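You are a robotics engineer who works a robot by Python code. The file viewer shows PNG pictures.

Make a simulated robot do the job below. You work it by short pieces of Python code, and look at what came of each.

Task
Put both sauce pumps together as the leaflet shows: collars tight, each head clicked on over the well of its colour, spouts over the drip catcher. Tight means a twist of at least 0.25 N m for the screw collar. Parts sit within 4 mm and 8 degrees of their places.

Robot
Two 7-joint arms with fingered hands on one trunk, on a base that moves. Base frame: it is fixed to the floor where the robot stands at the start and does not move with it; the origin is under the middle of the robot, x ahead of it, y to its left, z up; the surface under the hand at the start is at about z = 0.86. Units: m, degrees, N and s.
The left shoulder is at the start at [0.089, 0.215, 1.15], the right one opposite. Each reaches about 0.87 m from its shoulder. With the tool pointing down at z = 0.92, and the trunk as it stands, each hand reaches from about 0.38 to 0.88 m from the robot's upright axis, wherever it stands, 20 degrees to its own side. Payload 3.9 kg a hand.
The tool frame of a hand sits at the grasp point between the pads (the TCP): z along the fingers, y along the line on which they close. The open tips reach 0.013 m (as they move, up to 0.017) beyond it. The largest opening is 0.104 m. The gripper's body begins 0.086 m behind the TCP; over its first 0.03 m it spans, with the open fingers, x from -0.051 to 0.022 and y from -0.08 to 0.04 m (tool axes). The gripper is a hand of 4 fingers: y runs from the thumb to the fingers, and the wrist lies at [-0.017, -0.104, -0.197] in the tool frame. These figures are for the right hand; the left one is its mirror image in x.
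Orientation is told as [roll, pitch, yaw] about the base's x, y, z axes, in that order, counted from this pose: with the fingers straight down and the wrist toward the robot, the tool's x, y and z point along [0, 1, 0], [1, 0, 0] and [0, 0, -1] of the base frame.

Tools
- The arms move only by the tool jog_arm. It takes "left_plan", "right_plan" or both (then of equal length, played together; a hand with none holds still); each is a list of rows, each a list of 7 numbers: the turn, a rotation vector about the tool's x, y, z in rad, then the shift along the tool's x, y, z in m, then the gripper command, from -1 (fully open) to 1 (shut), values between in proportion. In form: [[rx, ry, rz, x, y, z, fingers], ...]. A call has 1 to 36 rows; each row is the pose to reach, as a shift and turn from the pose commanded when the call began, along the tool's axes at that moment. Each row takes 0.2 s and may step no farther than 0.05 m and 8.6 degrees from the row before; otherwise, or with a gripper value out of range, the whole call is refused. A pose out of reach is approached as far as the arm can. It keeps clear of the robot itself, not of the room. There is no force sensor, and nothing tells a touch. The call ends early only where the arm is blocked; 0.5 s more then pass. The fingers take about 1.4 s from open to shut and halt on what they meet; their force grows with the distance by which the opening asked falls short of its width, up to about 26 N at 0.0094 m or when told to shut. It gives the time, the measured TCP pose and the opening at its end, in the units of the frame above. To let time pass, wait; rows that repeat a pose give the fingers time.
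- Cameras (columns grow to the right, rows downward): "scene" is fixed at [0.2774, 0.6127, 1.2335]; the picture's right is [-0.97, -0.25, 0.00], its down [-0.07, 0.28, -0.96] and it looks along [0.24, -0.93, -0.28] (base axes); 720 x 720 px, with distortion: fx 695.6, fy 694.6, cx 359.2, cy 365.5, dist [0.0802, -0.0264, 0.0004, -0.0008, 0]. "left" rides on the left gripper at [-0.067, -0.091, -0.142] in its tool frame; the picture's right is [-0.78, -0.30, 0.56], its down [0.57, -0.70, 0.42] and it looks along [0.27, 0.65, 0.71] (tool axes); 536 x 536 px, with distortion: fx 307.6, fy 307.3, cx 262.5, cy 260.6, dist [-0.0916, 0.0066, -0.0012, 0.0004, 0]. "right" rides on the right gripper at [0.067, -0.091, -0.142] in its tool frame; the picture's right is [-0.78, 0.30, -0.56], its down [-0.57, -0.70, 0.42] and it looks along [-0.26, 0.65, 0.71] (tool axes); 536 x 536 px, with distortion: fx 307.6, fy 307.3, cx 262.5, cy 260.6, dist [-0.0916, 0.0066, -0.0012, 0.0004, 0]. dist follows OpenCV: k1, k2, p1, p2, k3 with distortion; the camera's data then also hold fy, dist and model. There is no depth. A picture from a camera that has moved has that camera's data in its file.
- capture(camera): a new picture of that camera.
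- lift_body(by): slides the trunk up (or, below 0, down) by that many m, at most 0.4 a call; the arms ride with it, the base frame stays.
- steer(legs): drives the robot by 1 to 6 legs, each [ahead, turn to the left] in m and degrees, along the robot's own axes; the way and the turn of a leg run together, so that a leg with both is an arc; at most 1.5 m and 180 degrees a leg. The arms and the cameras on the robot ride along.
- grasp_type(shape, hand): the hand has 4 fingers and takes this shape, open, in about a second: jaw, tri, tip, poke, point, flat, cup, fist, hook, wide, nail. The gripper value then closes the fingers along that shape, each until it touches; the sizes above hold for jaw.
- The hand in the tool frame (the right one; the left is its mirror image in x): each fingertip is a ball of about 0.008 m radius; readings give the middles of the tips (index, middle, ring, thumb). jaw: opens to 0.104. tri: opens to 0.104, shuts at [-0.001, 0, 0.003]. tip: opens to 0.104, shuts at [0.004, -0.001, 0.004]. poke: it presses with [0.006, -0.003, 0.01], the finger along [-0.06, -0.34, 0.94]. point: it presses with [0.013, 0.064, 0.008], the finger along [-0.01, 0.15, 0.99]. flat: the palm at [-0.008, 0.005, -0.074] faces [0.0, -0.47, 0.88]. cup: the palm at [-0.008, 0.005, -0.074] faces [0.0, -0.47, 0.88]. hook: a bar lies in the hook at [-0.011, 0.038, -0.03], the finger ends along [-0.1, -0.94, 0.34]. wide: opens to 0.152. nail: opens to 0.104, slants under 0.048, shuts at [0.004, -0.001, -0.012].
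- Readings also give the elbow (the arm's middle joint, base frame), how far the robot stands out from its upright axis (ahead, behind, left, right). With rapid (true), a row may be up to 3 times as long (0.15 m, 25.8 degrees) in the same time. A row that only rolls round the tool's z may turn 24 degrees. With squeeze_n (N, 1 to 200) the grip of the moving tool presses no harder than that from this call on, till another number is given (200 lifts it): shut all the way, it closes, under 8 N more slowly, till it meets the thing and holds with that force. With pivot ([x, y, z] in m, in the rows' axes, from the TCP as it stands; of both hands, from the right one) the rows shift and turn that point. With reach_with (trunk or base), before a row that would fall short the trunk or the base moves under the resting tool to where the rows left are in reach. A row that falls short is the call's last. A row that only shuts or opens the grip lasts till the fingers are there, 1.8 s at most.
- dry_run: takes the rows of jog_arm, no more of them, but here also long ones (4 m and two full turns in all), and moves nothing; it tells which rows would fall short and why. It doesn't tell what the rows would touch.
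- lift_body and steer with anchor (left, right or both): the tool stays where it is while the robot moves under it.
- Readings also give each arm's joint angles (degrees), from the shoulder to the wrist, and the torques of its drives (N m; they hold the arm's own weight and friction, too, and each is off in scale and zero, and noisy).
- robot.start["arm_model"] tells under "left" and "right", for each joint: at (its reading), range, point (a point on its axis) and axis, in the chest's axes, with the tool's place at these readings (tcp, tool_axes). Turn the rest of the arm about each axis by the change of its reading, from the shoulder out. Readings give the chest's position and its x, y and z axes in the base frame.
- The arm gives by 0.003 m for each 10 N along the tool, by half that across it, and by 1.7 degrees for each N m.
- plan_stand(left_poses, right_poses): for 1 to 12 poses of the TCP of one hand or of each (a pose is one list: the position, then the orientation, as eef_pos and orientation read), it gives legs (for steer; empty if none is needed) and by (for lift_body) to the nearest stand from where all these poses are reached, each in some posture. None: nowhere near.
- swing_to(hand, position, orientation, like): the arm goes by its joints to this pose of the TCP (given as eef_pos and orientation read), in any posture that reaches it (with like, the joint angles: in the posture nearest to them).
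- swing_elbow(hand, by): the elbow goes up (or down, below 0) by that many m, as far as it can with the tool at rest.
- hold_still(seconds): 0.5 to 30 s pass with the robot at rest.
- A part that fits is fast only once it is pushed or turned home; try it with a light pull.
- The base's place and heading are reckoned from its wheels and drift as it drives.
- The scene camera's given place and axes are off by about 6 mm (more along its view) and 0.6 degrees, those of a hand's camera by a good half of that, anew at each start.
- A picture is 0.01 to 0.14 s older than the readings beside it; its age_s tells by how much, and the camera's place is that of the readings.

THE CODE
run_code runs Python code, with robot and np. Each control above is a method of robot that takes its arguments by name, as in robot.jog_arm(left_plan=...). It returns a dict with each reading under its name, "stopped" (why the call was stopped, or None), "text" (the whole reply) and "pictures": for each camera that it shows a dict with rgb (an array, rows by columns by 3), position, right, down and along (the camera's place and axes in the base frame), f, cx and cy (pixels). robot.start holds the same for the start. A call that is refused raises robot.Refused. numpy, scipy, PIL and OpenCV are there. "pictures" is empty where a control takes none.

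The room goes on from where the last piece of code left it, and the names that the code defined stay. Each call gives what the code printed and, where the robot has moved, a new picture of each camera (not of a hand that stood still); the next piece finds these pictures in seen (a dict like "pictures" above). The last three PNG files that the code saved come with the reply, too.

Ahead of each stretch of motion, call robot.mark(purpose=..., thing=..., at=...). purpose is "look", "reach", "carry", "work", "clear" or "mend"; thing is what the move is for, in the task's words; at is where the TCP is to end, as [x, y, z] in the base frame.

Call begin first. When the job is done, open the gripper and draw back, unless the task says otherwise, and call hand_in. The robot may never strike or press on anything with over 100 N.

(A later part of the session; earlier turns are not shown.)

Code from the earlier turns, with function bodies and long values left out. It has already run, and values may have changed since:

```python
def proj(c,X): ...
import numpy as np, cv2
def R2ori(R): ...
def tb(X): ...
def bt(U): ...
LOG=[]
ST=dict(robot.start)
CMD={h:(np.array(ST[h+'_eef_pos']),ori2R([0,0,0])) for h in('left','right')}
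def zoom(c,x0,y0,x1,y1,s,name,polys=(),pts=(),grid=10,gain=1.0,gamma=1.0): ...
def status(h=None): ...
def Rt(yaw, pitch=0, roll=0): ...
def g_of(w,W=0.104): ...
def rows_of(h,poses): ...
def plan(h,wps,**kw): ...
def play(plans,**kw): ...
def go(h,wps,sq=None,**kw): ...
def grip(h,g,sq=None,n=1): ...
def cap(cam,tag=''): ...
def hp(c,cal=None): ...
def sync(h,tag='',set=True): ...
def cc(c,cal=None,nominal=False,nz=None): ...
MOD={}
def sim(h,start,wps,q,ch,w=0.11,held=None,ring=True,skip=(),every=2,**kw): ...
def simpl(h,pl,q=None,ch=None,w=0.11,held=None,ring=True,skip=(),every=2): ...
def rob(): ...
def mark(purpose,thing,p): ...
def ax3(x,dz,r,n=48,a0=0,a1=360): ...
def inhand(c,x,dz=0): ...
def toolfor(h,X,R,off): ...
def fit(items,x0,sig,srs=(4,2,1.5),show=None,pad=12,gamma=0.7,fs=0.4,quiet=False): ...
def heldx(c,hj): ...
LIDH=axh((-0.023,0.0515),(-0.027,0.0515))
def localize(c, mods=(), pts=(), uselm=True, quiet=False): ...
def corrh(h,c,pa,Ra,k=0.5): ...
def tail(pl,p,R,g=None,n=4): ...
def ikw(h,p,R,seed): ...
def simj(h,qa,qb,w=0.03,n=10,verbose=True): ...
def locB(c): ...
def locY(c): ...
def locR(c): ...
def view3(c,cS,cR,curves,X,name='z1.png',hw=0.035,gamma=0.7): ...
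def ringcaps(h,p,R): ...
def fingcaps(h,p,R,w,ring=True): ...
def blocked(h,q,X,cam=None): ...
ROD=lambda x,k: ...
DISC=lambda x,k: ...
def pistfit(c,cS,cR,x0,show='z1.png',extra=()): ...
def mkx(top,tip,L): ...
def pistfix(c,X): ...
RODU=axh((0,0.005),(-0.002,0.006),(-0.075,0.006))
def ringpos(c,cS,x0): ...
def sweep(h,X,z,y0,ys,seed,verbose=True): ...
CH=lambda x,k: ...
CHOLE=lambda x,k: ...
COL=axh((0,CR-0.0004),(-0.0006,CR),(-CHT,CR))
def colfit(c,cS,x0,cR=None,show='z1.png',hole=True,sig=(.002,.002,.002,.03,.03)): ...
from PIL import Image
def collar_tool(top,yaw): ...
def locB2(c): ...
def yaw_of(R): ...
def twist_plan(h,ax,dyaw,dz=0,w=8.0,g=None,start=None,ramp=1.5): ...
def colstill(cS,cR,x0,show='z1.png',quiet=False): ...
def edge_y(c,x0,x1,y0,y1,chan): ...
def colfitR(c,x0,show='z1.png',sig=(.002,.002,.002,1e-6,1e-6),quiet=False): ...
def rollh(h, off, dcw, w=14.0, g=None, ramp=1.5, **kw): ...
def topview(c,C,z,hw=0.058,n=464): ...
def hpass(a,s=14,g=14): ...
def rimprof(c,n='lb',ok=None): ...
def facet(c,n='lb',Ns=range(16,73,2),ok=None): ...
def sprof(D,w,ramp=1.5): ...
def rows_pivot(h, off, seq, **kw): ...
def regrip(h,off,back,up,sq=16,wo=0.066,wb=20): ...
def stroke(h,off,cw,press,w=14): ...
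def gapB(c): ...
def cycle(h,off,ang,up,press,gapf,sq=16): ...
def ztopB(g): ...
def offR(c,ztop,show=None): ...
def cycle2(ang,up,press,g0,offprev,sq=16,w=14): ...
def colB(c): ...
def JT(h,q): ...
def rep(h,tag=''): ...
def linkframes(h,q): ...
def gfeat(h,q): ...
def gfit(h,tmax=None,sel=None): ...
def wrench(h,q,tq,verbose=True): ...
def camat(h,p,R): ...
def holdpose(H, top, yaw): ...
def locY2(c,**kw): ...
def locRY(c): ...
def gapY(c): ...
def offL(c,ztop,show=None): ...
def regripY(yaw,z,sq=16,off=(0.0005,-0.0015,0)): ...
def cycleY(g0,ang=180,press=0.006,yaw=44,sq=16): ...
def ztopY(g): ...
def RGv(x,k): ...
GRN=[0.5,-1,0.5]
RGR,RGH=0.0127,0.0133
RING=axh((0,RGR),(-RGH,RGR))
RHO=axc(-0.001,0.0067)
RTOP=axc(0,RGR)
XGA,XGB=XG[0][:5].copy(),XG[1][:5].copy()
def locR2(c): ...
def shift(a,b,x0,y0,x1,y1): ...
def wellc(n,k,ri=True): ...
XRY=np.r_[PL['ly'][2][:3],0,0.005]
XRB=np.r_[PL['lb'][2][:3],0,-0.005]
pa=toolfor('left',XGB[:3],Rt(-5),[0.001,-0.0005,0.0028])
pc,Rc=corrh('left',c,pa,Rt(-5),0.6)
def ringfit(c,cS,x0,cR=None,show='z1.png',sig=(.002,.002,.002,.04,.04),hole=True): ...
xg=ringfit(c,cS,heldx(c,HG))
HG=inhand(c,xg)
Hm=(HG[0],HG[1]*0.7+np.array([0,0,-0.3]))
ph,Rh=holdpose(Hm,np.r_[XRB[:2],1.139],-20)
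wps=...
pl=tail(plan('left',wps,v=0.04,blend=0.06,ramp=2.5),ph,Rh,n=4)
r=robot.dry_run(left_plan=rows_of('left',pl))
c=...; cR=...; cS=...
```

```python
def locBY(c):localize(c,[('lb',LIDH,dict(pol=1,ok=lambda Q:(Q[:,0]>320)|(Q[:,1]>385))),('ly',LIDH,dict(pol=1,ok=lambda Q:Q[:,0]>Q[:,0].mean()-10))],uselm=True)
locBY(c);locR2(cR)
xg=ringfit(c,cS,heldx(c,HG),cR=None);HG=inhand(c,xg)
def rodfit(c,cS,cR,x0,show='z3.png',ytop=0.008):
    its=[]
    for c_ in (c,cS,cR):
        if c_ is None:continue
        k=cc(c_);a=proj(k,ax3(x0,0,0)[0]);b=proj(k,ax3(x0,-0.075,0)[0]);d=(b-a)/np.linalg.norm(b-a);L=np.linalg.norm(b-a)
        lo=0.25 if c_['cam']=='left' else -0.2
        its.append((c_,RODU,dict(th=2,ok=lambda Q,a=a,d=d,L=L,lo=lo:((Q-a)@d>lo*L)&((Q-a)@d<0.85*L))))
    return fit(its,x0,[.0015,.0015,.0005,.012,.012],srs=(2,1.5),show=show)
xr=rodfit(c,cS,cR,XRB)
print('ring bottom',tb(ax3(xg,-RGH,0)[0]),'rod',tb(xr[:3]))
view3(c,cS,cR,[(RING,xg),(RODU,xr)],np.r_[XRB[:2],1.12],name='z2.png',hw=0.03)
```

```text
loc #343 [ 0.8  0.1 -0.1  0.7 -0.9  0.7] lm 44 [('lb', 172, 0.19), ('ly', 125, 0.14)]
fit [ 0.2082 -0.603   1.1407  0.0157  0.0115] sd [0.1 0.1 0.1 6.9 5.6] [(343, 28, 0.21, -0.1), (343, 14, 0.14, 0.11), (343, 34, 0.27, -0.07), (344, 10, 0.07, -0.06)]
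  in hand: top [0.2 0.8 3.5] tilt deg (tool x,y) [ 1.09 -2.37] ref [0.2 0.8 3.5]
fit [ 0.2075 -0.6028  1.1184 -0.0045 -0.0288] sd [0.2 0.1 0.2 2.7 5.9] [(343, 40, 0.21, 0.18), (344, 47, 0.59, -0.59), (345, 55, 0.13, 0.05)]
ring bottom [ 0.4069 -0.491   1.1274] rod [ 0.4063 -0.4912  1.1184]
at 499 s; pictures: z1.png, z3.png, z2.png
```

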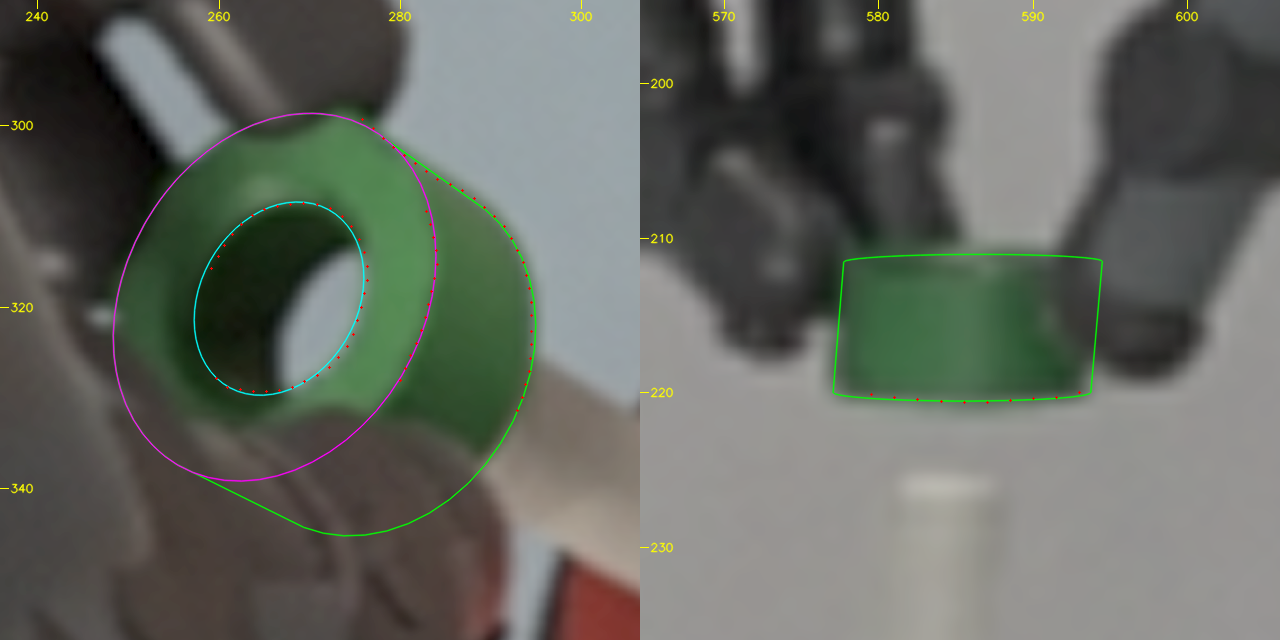

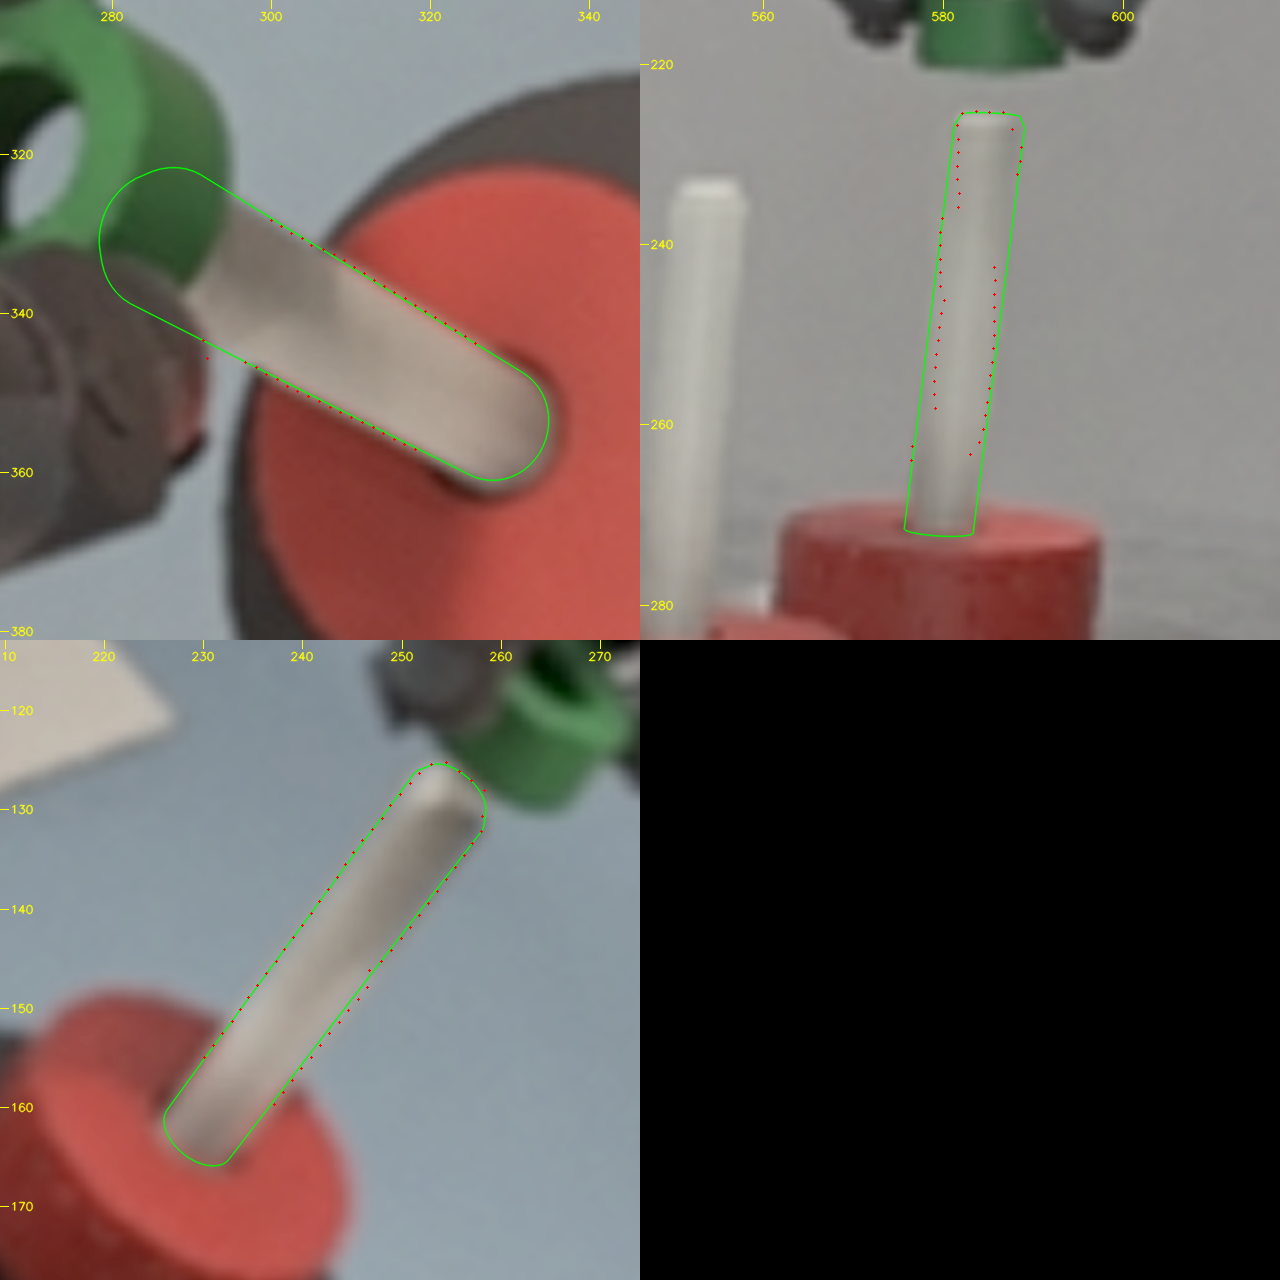

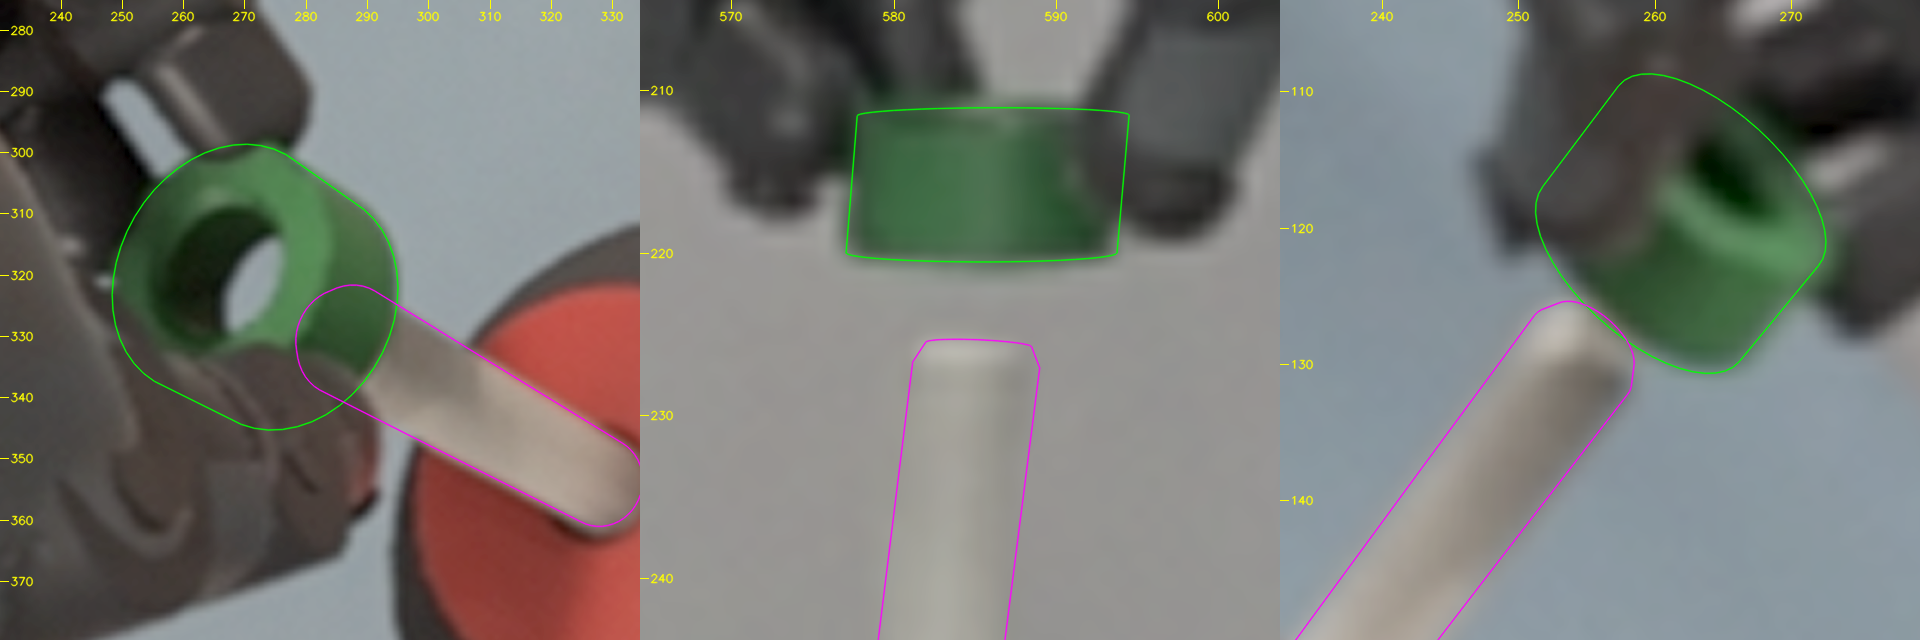

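```python
cp,cRr=CMD['left']
go('left',[(cp+[0,0,-0.026],)],v=0.005,ramp=1.0)
c=rep('left','ring on rod');cS=cap('scene');cR=cap('right');locBY(c);locR2(cR)
xg=heldx(c,HG)
view3(c,cS,cR,[(RING,xg),(RODU,xr)],np.r_[XRB[:2],1.105],name='z2.png',hw=0.035)
```

```text
ring on rod #346 err [-0.2  0.4 -0.7] [-0.1 -0.9 -0.3] [ 0.   -0.15 -0.26] cam [-0.01 -0.19 -0.33] w 0.0198 tq [19.63, 1.12, 8.93, 4.73, -1.49, 0.35, 0.15] q [ 65.   2. -61.  63.  22. -76.  72.]
  loc #346 [-0.2  0.9  1.   0.7  0.4 -0.2] lm 38 [('lb', 173, 0.17), ('ly', 108, 0.15)]
at 501 s; pictures: scene, left, z2.png
```

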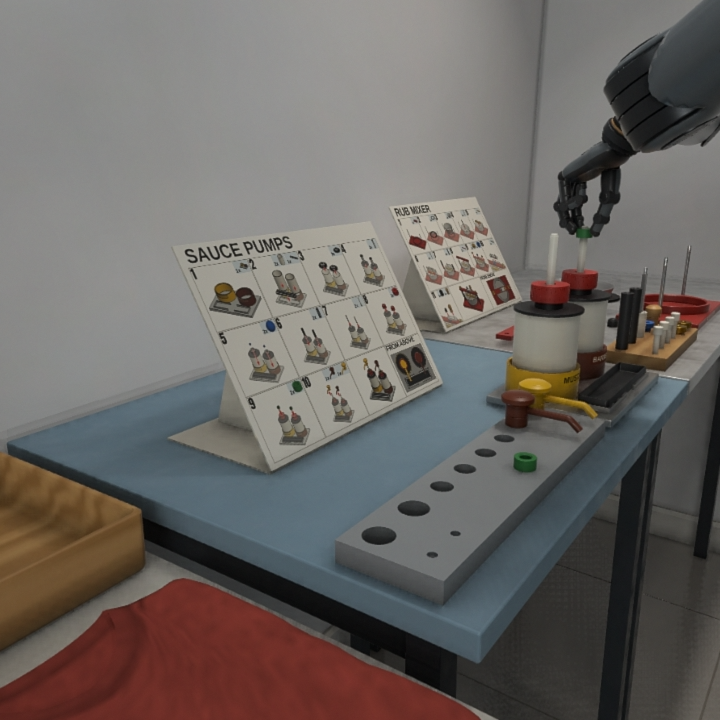

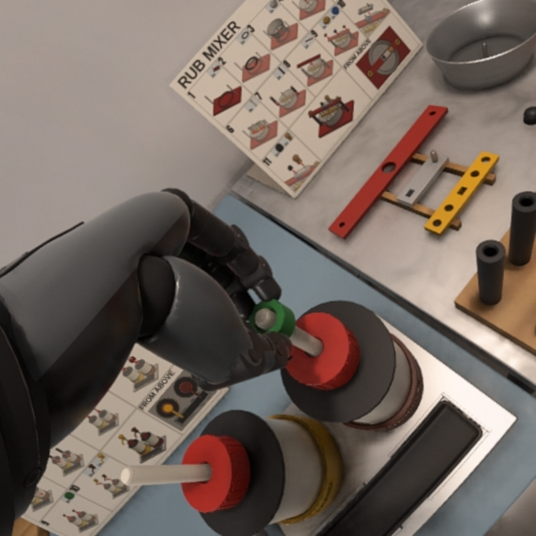

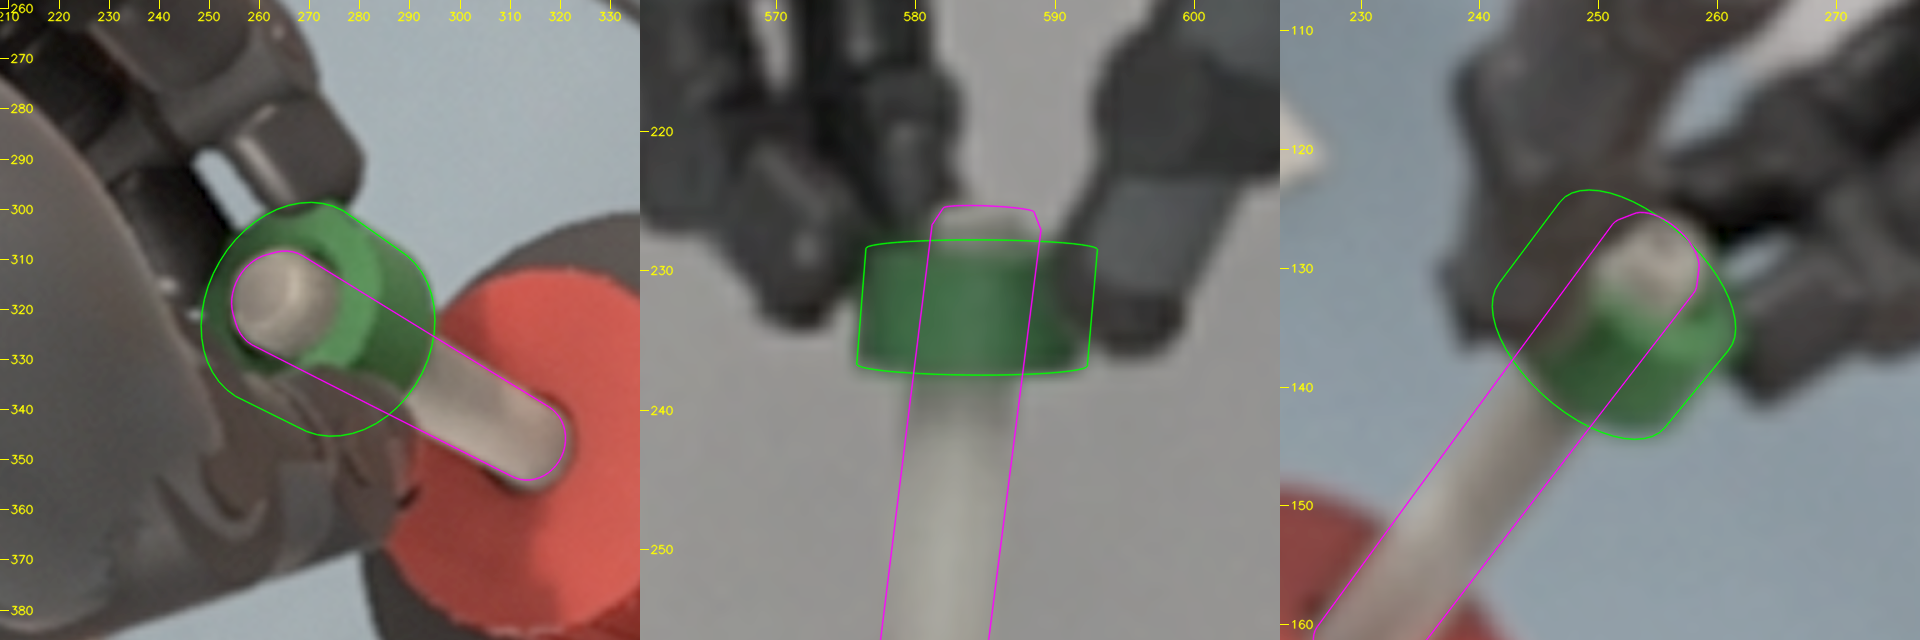

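```python
cp,cRr=CMD['left']
tgt=bt([0.4088,-0.4873,1.0575]);d=tgt-xg[:3];print(tb(d))
mid=np.r_[(bt([0.4078,-0.4903,0])-xg[:3])[:2],d[2]+0.014]
pl=tail(plan('left',[(cp+mid,)],v=0.012,ramp=1.5),cp+d,cRr,n=4)
play({'left':pl});c=rep('left','ring down');wrench('left',ST['left_joint angles'],ST['left_joint torques']);cS=cap('scene');cR=cap('right');locR2(cR)
xl=fit([(cS,LIDH,dict(pol=1,ok=lambda Q:(Q[:,0]>586)&(Q[:,1]>298)&(Q[:,0]<606))),(cR,LIDH,dict(pol=1))],MOD['lb']['x'],[.002,.002,.0005,.01,.01],srs=(3,2,1.5));print('lid',tb(xl[:3]))
MOD['lb']['x']=np.r_[xl[:3],0,0];locBY(c)
xg=heldx(c,HG);print(tb(xg[:3]))
view3(c,cS,cR,[(RING,xg),(COL,np.r_[xl[:2],1.043,0,0])],np.r_[XRB[:2],1.05],name='z2.png',hw=0.04)
```

```text
[ 0.002   0.0043 -0.0565]
ring down #349 err [-1.6 -1.3  0.2] [-2.4 -1.2  0.5] [-0.06 -0.23 -0.26] cam [ 0.02 -0.06 -0.49] w 0.0198 tq [17.57, 1.51, 6.9, 4.06, -1.56, -0.02, 0.09] q [ 61.  -0. -64.  57.  19. -70.  74.]
F [1.9 0.4 1.8] M [-0.   -0.03] T 0.04 +- 0.09 res [ 0.3  1.  -0.7  0.7  0.2  0.1  0.1]
fit [ 0.2094 -0.6027  1.0308 -0.0019 -0.0075] sd [0.3 0.2 0.2 4.3 4.2] [(350, 13, 0.02, 0.01), (351, 94, 0.04, 0.0)]
lid [ 0.408  -0.4905  1.0308]
  loc #349 [ 2.   0.3  0.9 -1.1 -1.6  2.5] lm 17 [('lb', 181, 0.2), ('ly', 113, 0.13)]
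[ 0.409  -0.4882  1.0582]
at 503 s; pictures: scene, left, z2.png
```

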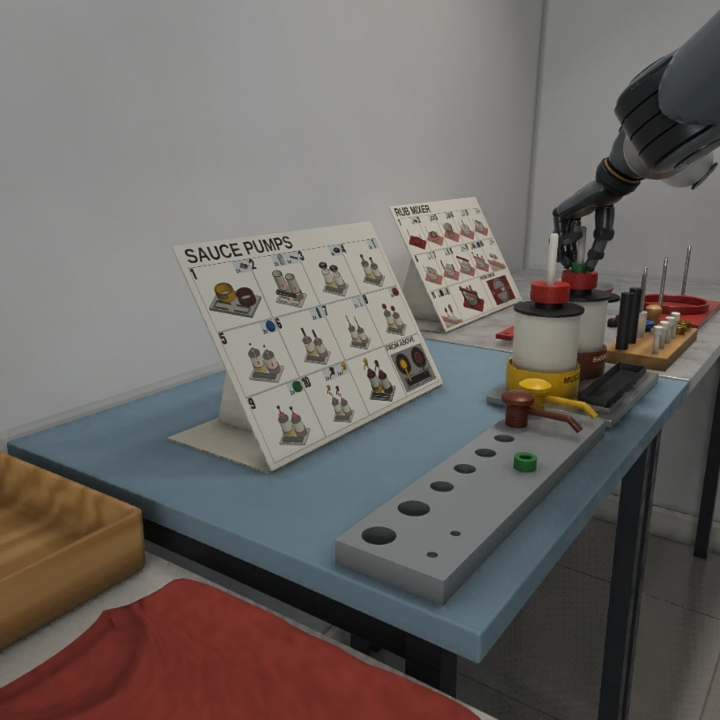

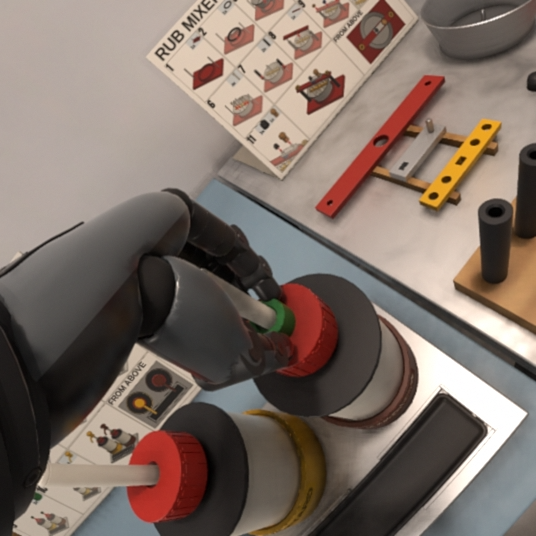

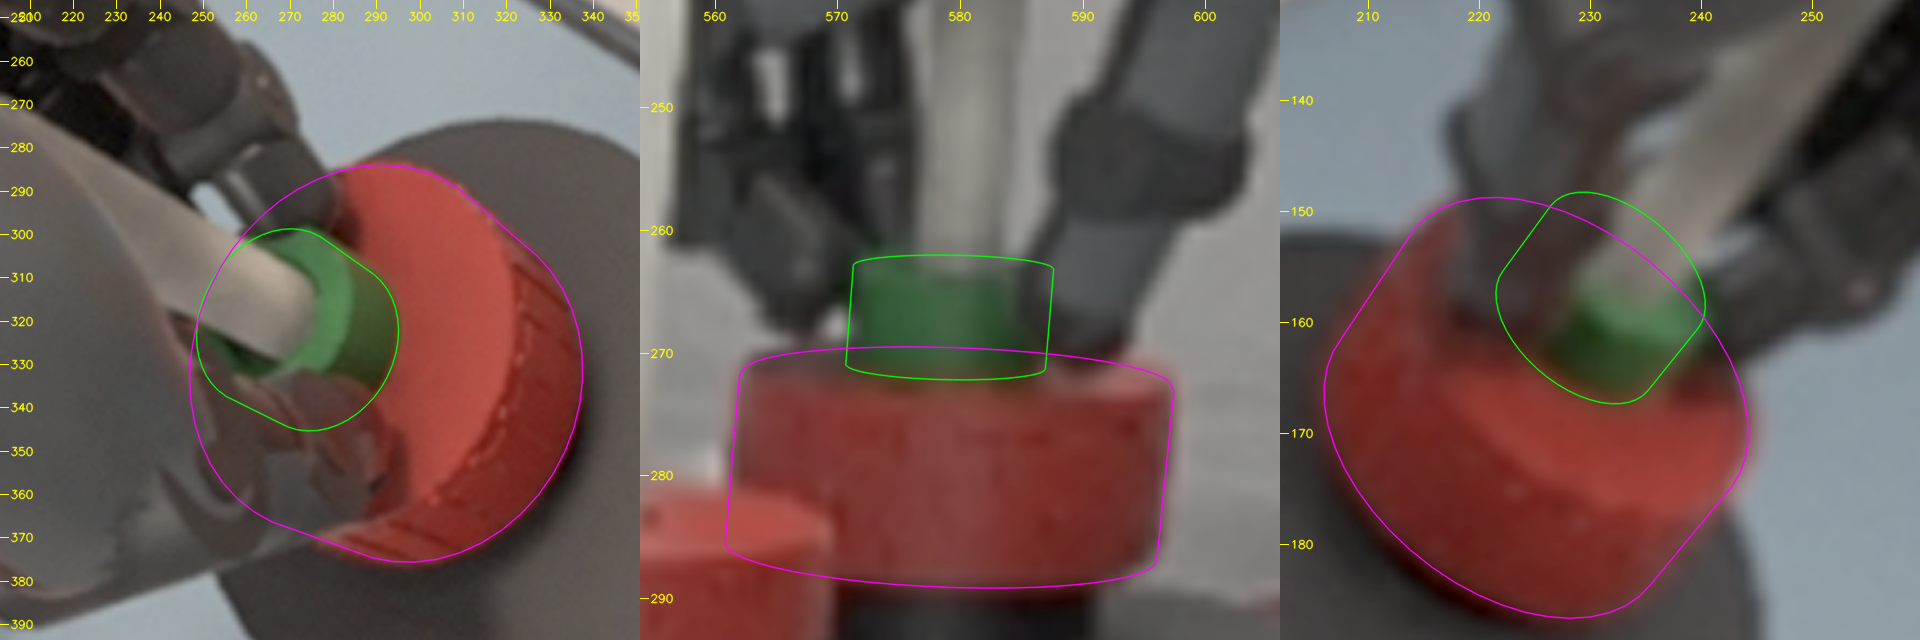

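```python
cp,cRr=CMD['left']
go('left',[(cp+bt([0,0.0022,0]),)],v=0.0015,ramp=0.5)
cS=cap('scene');cR=cap('right');locR2(cR)
okB=lambda Q:(Q[:,0]>586)&(Q[:,1]>298)&(Q[:,0]<606)
xl=fit([(cS,LIDH,dict(pol=1,ok=okB)),(cR,LIDH,dict(pol=1))],MOD['lb']['x'],[.002,.002,.0005,.01,.01],srs=(3,2,1.5));print('lid',tb(xl[:3]))
c=rep('left','nudged')
Image.fromarray(np.hstack([zoom(k,190,250,350,400,5,None,gamma=0.6) for k in (LOG[349],c)])).save('z1.png')
```

```text
fit [ 0.2107 -0.6011  1.031  -0.006  -0.0037] sd [0.3 0.2 0.2 4.3 4. ] [(352, 14, 0.03, -0.01), (353, 91, 0.06, 0.01)]
lid [ 0.4087 -0.4885  1.031 ]
nudged #354 err [-0.6 -0.2 -0.5] [-1.  -1.5  0.8] [-0.06 -0.23 -0.26] cam [-0.19 -0.19 -0.42] w 0.0199 tq [17.11, 1.43, 7.2, 3.86, -1.24, -0.28, 0.1] q [ 62.   1. -66.  58.  20. -70.  74.]
at 503 s; pictures: scene, z1.png
```

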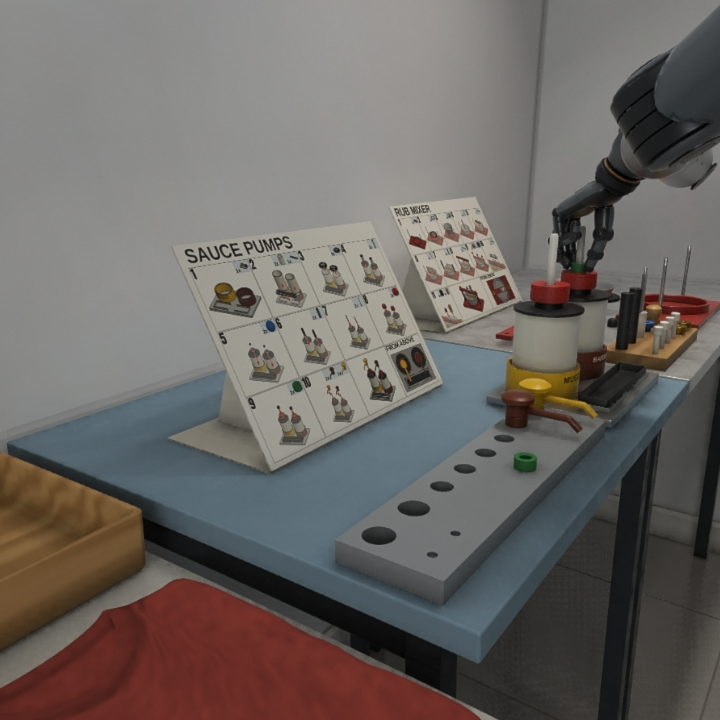

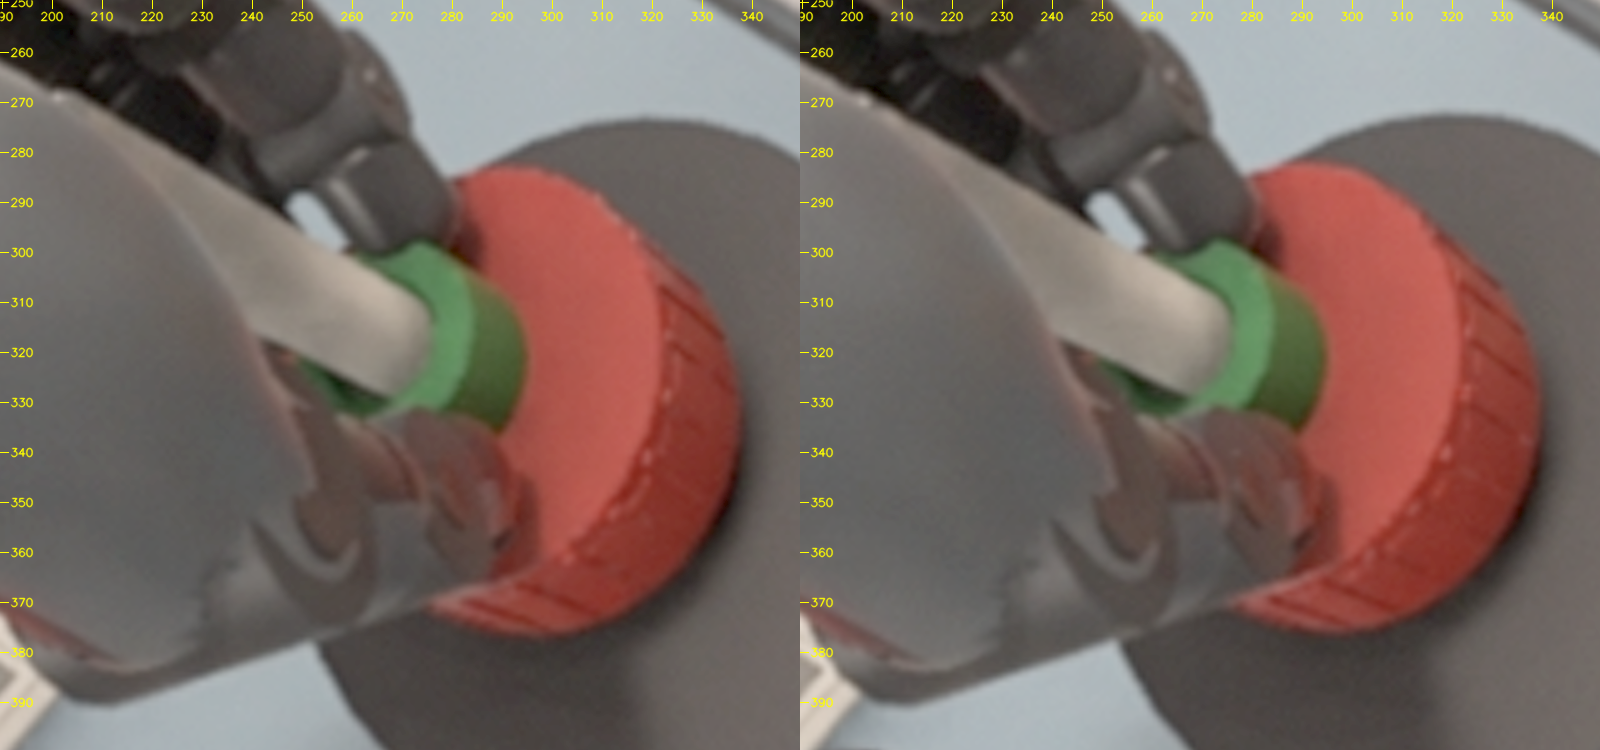

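```python
MOD['lb']['x']=np.r_[xl[:3],0,0]
cp,cRr=CMD['left']
phA=toolfor('left',np.r_[XGA[:2],0.93],Rt(-5),[0.001,0.0,0])
wps=[(np.r_[cp[:2],1.16],cRr,g_of(0.044)),(bt([0.365,-0.40,1.17]),Rt(-18)),(bt([0.33,-0.24,1.16]),Rt(-12)),(bt([0.315,-0.07,1.01]),Rt(-5)),(phA+[0,0,0.012],Rt(-5))]
pl=tail(plan('left',wps,v=0.04,blend=0.04),phA,Rt(-5),n=3)
q,st=simpl('left',pl,w=0.044,ring=False,every=3)
q,st=sim('left',st,[(np.r_[XGA[:2],0.90],Rt(-5))],q,rob(),w=0.044,ring=False,every=0)
q,st=sim('left',st,[(bt([0.317,-0.06,0.99]),Rt(-8)),(bt([0.37,-0.24,1.155]),Rt(-15)),(np.r_[XRY[:2],1.15],Rt(-15))],q,rob(),w=0.025,ring=False,every=3)
q,st=sim('left',st,[(np.r_[XRY[:2],1.06],Rt(-15))],q,rob(),w=0.025,ring=False,every=0,skip=('rodY',))
```

```text
[ 0.408 -0.485  1.07 ] [ 62.   1. -65.  59.  20. -71.  74.] 0.0001 [ 0.22 -0.09  1.27] [(0.001, 'palm', 'rodB'), (0.011, 'fing', 'rodB')]
   [ 0.399 -0.466  1.158] [ 64.   7. -59.  74.  23. -84.  72.] 0.0 [ 0.24 -0.07  1.29] [(0.027, 'fing', 'rodB'), (0.033, 'fing', 'rodB')]
   [ 0.357 -0.364  1.168] [ 52.  20. -56. 104.  20. -99.  75.] 0.0 [0.25 0.01 1.25] [(0.038, 'fing', 'rodY'), (0.047, 'fing', 'rodY')]
   [ 0.333 -0.253  1.157] [  37.   34.  -53.  126.   16. -104.   77.] 0.0 [0.22 0.11 1.22] [(0.084, 'fing', 'rodY'), (0.098, 'fing', 'rodY')]
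   [ 0.323 -0.162  1.091] [ 20.  49. -53. 135.   8. -94.  80.] 0.0 [0.17 0.21 1.22] [(0.138, 'fing', 'heads'), (0.138, 'fing', 'heads')]
   [ 0.316 -0.079  1.012] [  3.  61. -51. 133.  -1. -77.  85.] 0.0 [0.11 0.28 1.24] [(0.083, 'fing', 'heads'), (0.098, 'fing', 'heads')]
   [ 0.315 -0.051  0.942] [ -1.  60. -54. 123.  -8. -65.  90.] 0.0 [0.09 0.28 1.24] [(0.078, 'fing', 'heads'), (0.083, 'fing', 'heads')]
   [ 0.315 -0.051  0.93 ] [ -1.  59. -55. 121.  -9. -64.  90.] 0.0 [0.09 0.28 1.23] [(0.077, 'fing', 'heads'), (0.078, 'fing', 'heads')]
worst (0.001, 'palm', 'rodB', 0) emax 0.0001 q [ -1.  59. -55. 121.  -9. -64.  90.]
worst (0.074, 'fing', 'heads', 1) emax 0.0001 q [ -1.  56. -56. 115. -12. -61.  92.]
   [ 0.315 -0.051  0.91 ] [ -1.  57. -56. 117. -11. -62.  91.] 0.0 [0.09 0.28 1.22] [(0.074, 'fing', 'heads'), (0.075, 'fing', 'heads')]
   [ 0.323 -0.079  1.006] [  4.  62. -52. 132.   0. -73.  84.] 0.0 [0.11 0.28 1.25] [(0.078, 'fing', 'heads'), (0.094, 'fing', 'heads')]
   [ 0.347 -0.161  1.083] [ 21.  51. -52. 131.  11. -88.  77.] 0.0 [0.18 0.21 1.23] [(0.13, 'fing', 'heads'), (0.13, 'fing', 'heads')]
   [ 0.373 -0.248  1.149] [ 39.  39. -51. 122.  20. -97.  73.] 0.0 [0.23 0.12 1.24] [(0.077, 'fing', 'rodY'), (0.092, 'fing', 'rodY')]
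   [ 0.405 -0.346  1.15 ] [ 52.  24. -56. 100.  22. -93.  74.] 0.0 [0.25 0.03 1.26] [(0.021, 'fing', 'rodY'), (0.022, 'thumbtip', 'rodY')]
   [ 0.408 -0.355  1.15 ] [ 53.  23. -56.  97.  22. -92.  73.] 0.0 [0.25 0.02 1.26] [(0.02, 'thumbtip', 'rodY'), (0.023, 'fing', 'rodY')]
worst (0.02, 'thumbtip', 'rodY', 13) emax 0.0 q [ 53.  23. -56.  97.  22. -92.  73.]
worst (0.009, 'thumbtip', 'tubeY', 4) emax 0.0001 q [ 48.  22. -62.  90.  16. -82.  77.]
at 503 s; pictures: none, as the robot has not moved
```

```python
mark('clear','green ring',np.r_[cp[:2],1.175])
grip('left',g_of(0.044))
go('left',[(np.r_[cp[:2],1.175],Rt(-20))],v=0.04)
status('left');qa=np.array(ST['left_joint angles'])
cU=cap('left','above B');cS=cap('scene','ringB done');cR=cap('right','ringB done')
pm=bt([0.316,-0.05,1.07]);qb,e=ikw('left',pm,Rt(-5),np.array([-15,5,-15,130,-15,-80,20.]));print(np.round(qb));simj('left',qa,qb,w=0.044)
locR2(cR);view3(None,cS,cR,[],np.r_[XRB[:2],1.07],name='z2.png',hw=0.06)
```

```text
left p [ 0.2121 -0.5989  1.1762] tb [ 0.4093 -0.486   1.1762] ori [-0.1, -0.2, -40.7] w 0.0435 err mm [ 0.6 -1.3  1.2] deg [-0.18 -0.09 -0.25]
   q [69.0, 3.7, -57.2, 66.9, 25.8, -83.2, 68.8] elb [ 0.242 -0.091  1.311] tq [19.32, 1.4, 9.12, 4.45, -1.58, 0.26, 0.14]
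   t 506.3 stopped None chest [-0.1746, -0.057, 1.4032] [-0.1751, -0.056, -41.4]
[-21.   2. -19. 137. -20. -83.  24.]
   [ 0.409 -0.486  1.176] [ -0.  -0. -41.] [(0.048, 'fing', 'rodB')]
   [ 0.382 -0.477  1.147] [ -3.   2. -45.] [(0.014, 'fing', 'rodB')]
   [ 0.362 -0.461  1.128] [ -6.   3. -48.] [(0.011, 'fing', 'rodB')]
   [ 0.349 -0.439  1.116] [ -9.   3. -50.] [(0.023, 'fing', 'rodB')]
   [ 0.344 -0.41   1.106] [-11.   3. -50.] [(0.028, 'ring', 'rodY')]
   [ 0.343 -0.371  1.098] [-13.   2. -48.] [(0.0, 'ring', 'rodY')]
   [ 0.345 -0.324  1.09 ] [-13.   1. -45.] [(0.006, 'fing', 'rodY')]
   [ 0.346 -0.266  1.081] [-12.   1. -41.] [(0.05, 'fing', 'rodY')]
   [ 0.344 -0.2    1.074] [-10.   0. -36.] [(0.098, 'fing', 'lidY')]
   [ 0.334 -0.127  1.069] [ -6.   0. -31.] [(0.117, 'fing', 'heads')]
   [ 0.316 -0.05   1.07 ] [ -0.   0. -26.] [(0.146, 'fing', 'heads')]
(0.0, 'ring', 'rodY')
at 506 s; pictures: scene, left, z2.png
```

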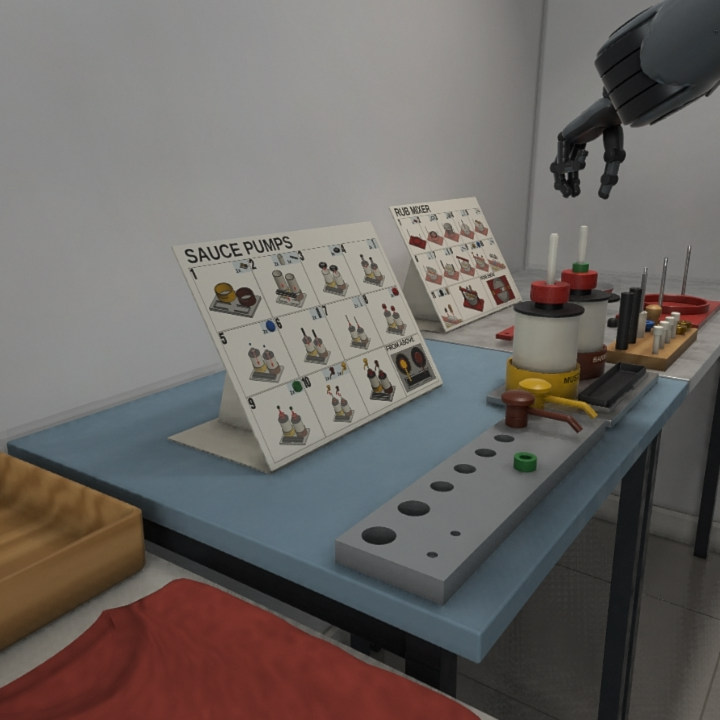

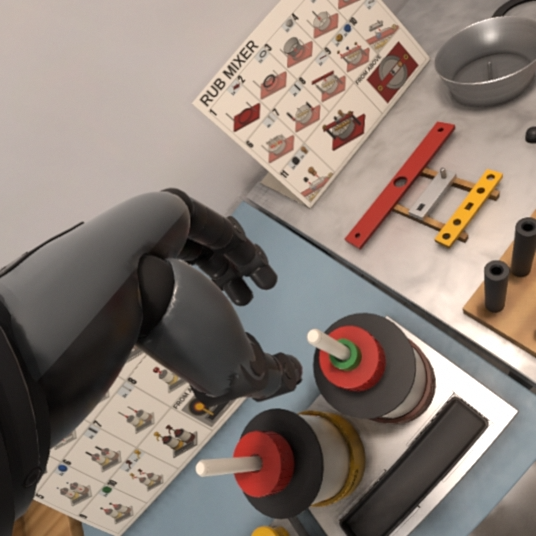

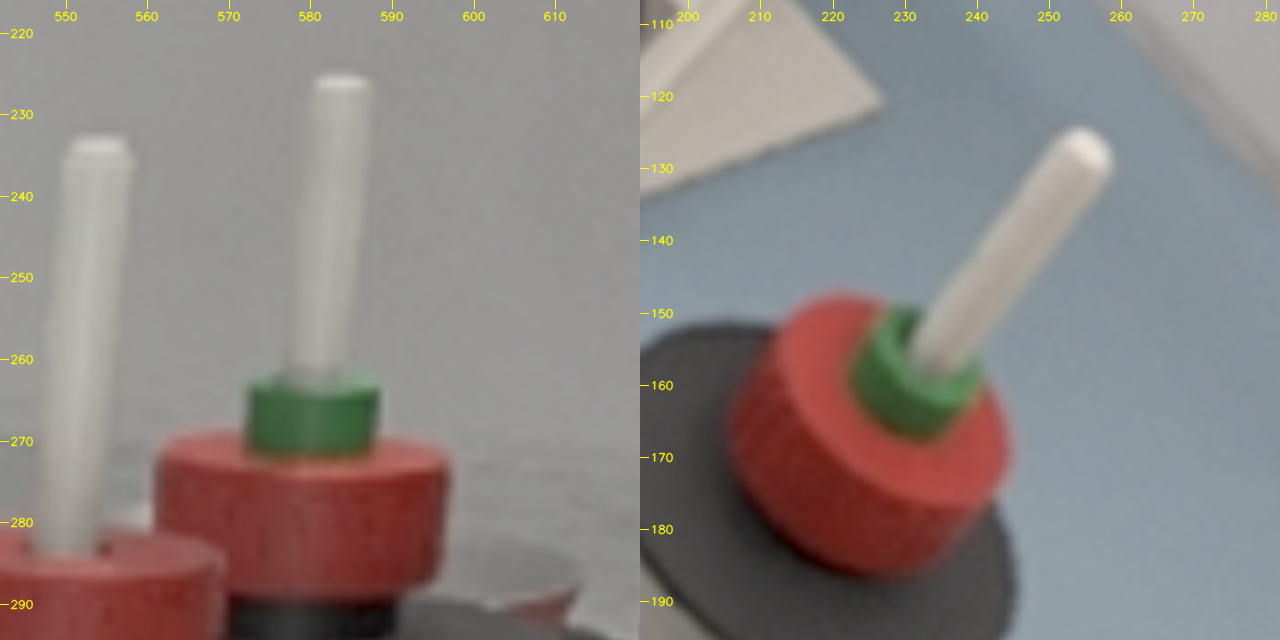

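```python
mark('reach','green ring',np.r_[XGA[:2],0.9005])
wps=[(bt([0.365,-0.39,1.175]),Rt(-18)),(bt([0.335,-0.24,1.15]),Rt(-12)),(bt([0.317,-0.07,1.01]),Rt(-5)),(phA+[0,0,0.012],Rt(-5))]
pl=tail(plan('left',wps,v=0.04,blend=0.06),phA,Rt(-5),n=3)
q,st=simpl('left',pl,w=0.044,ring=False,every=0)
r=robot.dry_run(left_plan=rows_of('left',pl));print(r['text'][:100])
if 'short' not in r['text']:
    play({'left':pl});status('left');c=sync('left','over ringA',set=False)
    localize(c,[('gA',RING,dict(chan=GRN,pol=1,th=3))])
    p,R=hp(c);print('ring in tool',np.round(R.T@(XGA[:3]-p)*1e3,1),tb(p),np.round(R2ori(R),2));LG2=c
```

```text
worst (0.038, 'fing', 'rodY', 4) emax 0.0002 q [ -2.  59. -54. 121. -10. -64.  90.]
every row is in reach
left fingertips at the last pose, as now bent (base frame): [[0.307, -0.175, 0
left p [ 0.2766 -0.1583  0.9296] tb [ 0.3146 -0.0509  0.9296] ori [0.0, 0.0, -25.7] w 0.0435 err mm [ 0.1  0.1 -0.4] deg [ 0.02 -0.01 -0.25]
   q [0.8, 61.0, -57.3, 120.9, -9.0, -63.7, 92.6] elb [0.1   0.289 1.243] tq [6.02, 5.39, 7.18, 7.04, -1.5, 0.06, 0.17]
   t 510.6 stopped None chest [-0.1746, -0.0563, 1.404] [-0.1751, -0.056, -41.4]
left #358 true [ 0.2756 -0.1573  0.9307] tb [ 0.3133 -0.0502  0.9307] ori [ -0.07   0.14 -25.99] err [-0.9  1.2  0.7] [-0.    0.16 -0.39] w 0.0435
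  loc #358 [ 0.9 -0.8  0.7 -0.9 -1.4  0.6] lm 51 [('gA', 84, 0.13)]
ring in tool [ 0.7  0.2 33.9] [ 0.3144 -0.0507  0.9313] [ -0.08   0.05 -25.96]
at 511 s; pictures: scene, left
```

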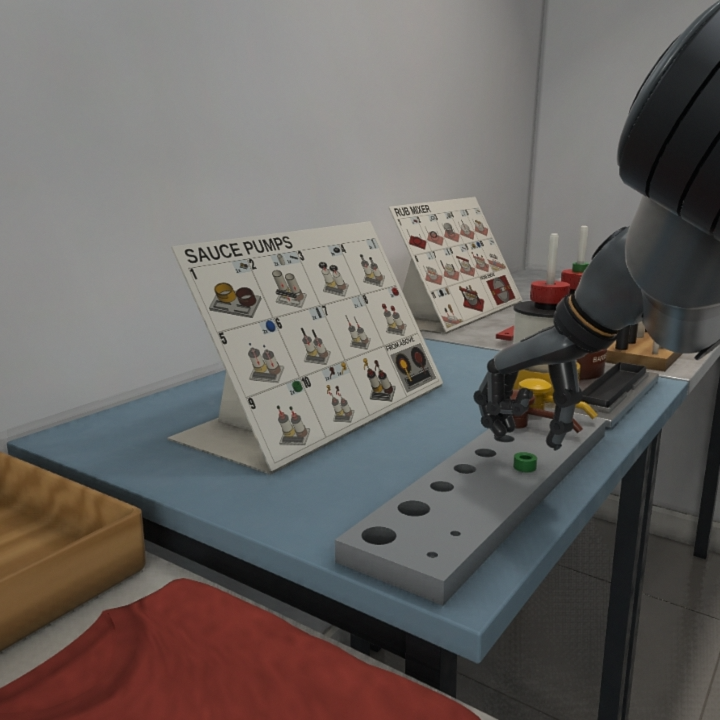

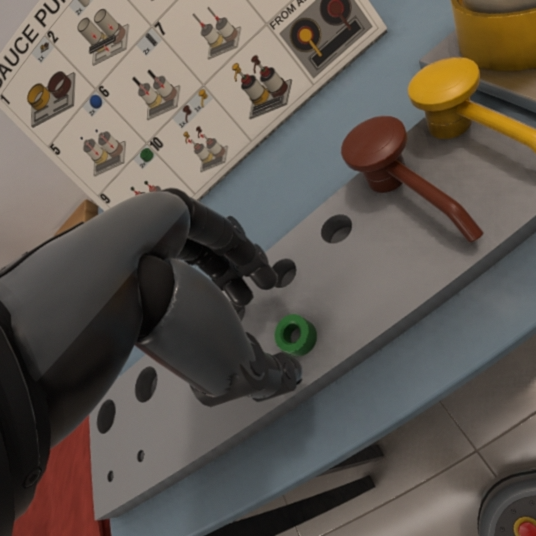

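```python
pa=toolfor('left',XGA[:3],Rt(-5),[0.0007,0.0003,0.0026]);pc,Rc=corrh('left',c,pa,Rt(-5),0.6);print(tb(pa),tb(pc))
pl=plan('left',[(pc+[0,0,0.008],Rc,g_of(0.037))],v=0.015,ramp=1.0)
play({'left':tail(pl,pc,Rc,n=3)})
grip('left',1,sq=5,n=2);status('left')
mark('carry','green ring',np.r_[XRY[:2],1.06])
go('left',[(CMD['left'][0]+[0,0,0.025],)],v=0.012,ramp=1.0)
c=sync('left','ringA lifted',set=False);localize(c,[]);cS=cap('scene')
xg=ringfit(c,cS,heldx(c,(HG[0],np.array([0,0,-1.]))));HG=inhand(c,xg)
```

```text
[ 0.3142 -0.0507  0.9   ] [ 0.3143 -0.0509  0.8992]
left p [ 0.2762 -0.1584  0.8987] tb [ 0.3143 -0.0511  0.8987] ori [-0.2, 0.2, -25.2] w 0.016 err mm [-0.1 -0.2 -0.5] deg [-0.1   0.31  0.04]
   q [1.4, 58.1, -59.4, 115.1, -11.6, -61.1, 94.7] elb [0.101 0.281 1.227] tq [6.31, 4.89, 6.6, 6.17, -1.35, -0.01, 0.15]
   t 513.7 stopped None chest [-0.1766, -0.0569, 1.4023] [-0.1751, -0.056, -41.4]
left #359 true [ 0.2765 -0.159   0.924 ] tb [ 0.3148 -0.0516  0.924 ] ori [ -0.08   0.05 -25.57] err [ 0.2 -0.8 -0.2] [-0.08  0.13 -0.18] w 0.0155
  loc #359 [ 0.1  1.5  0.4 -0.5 -0.8  2.2] lm 47 []
fit [ 0.2741 -0.1553  0.9208  0.0337  0.0003] sd [0.1 0.  0.1 6.2 6.6] [(359, 28, 0.14, 0.04), (359, 14, 0.27, 0.05), (359, 40, 0.18, -0.07), (360, 14, 0.14, 0.06)]
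  in hand: top [ 1.  -3.3  3.6] tilt deg (tool x,y) [ 1.82 -0.85] ref [ 1.  -3.3  3.6]
at 515 s; pictures: scene, left, z1.png
```

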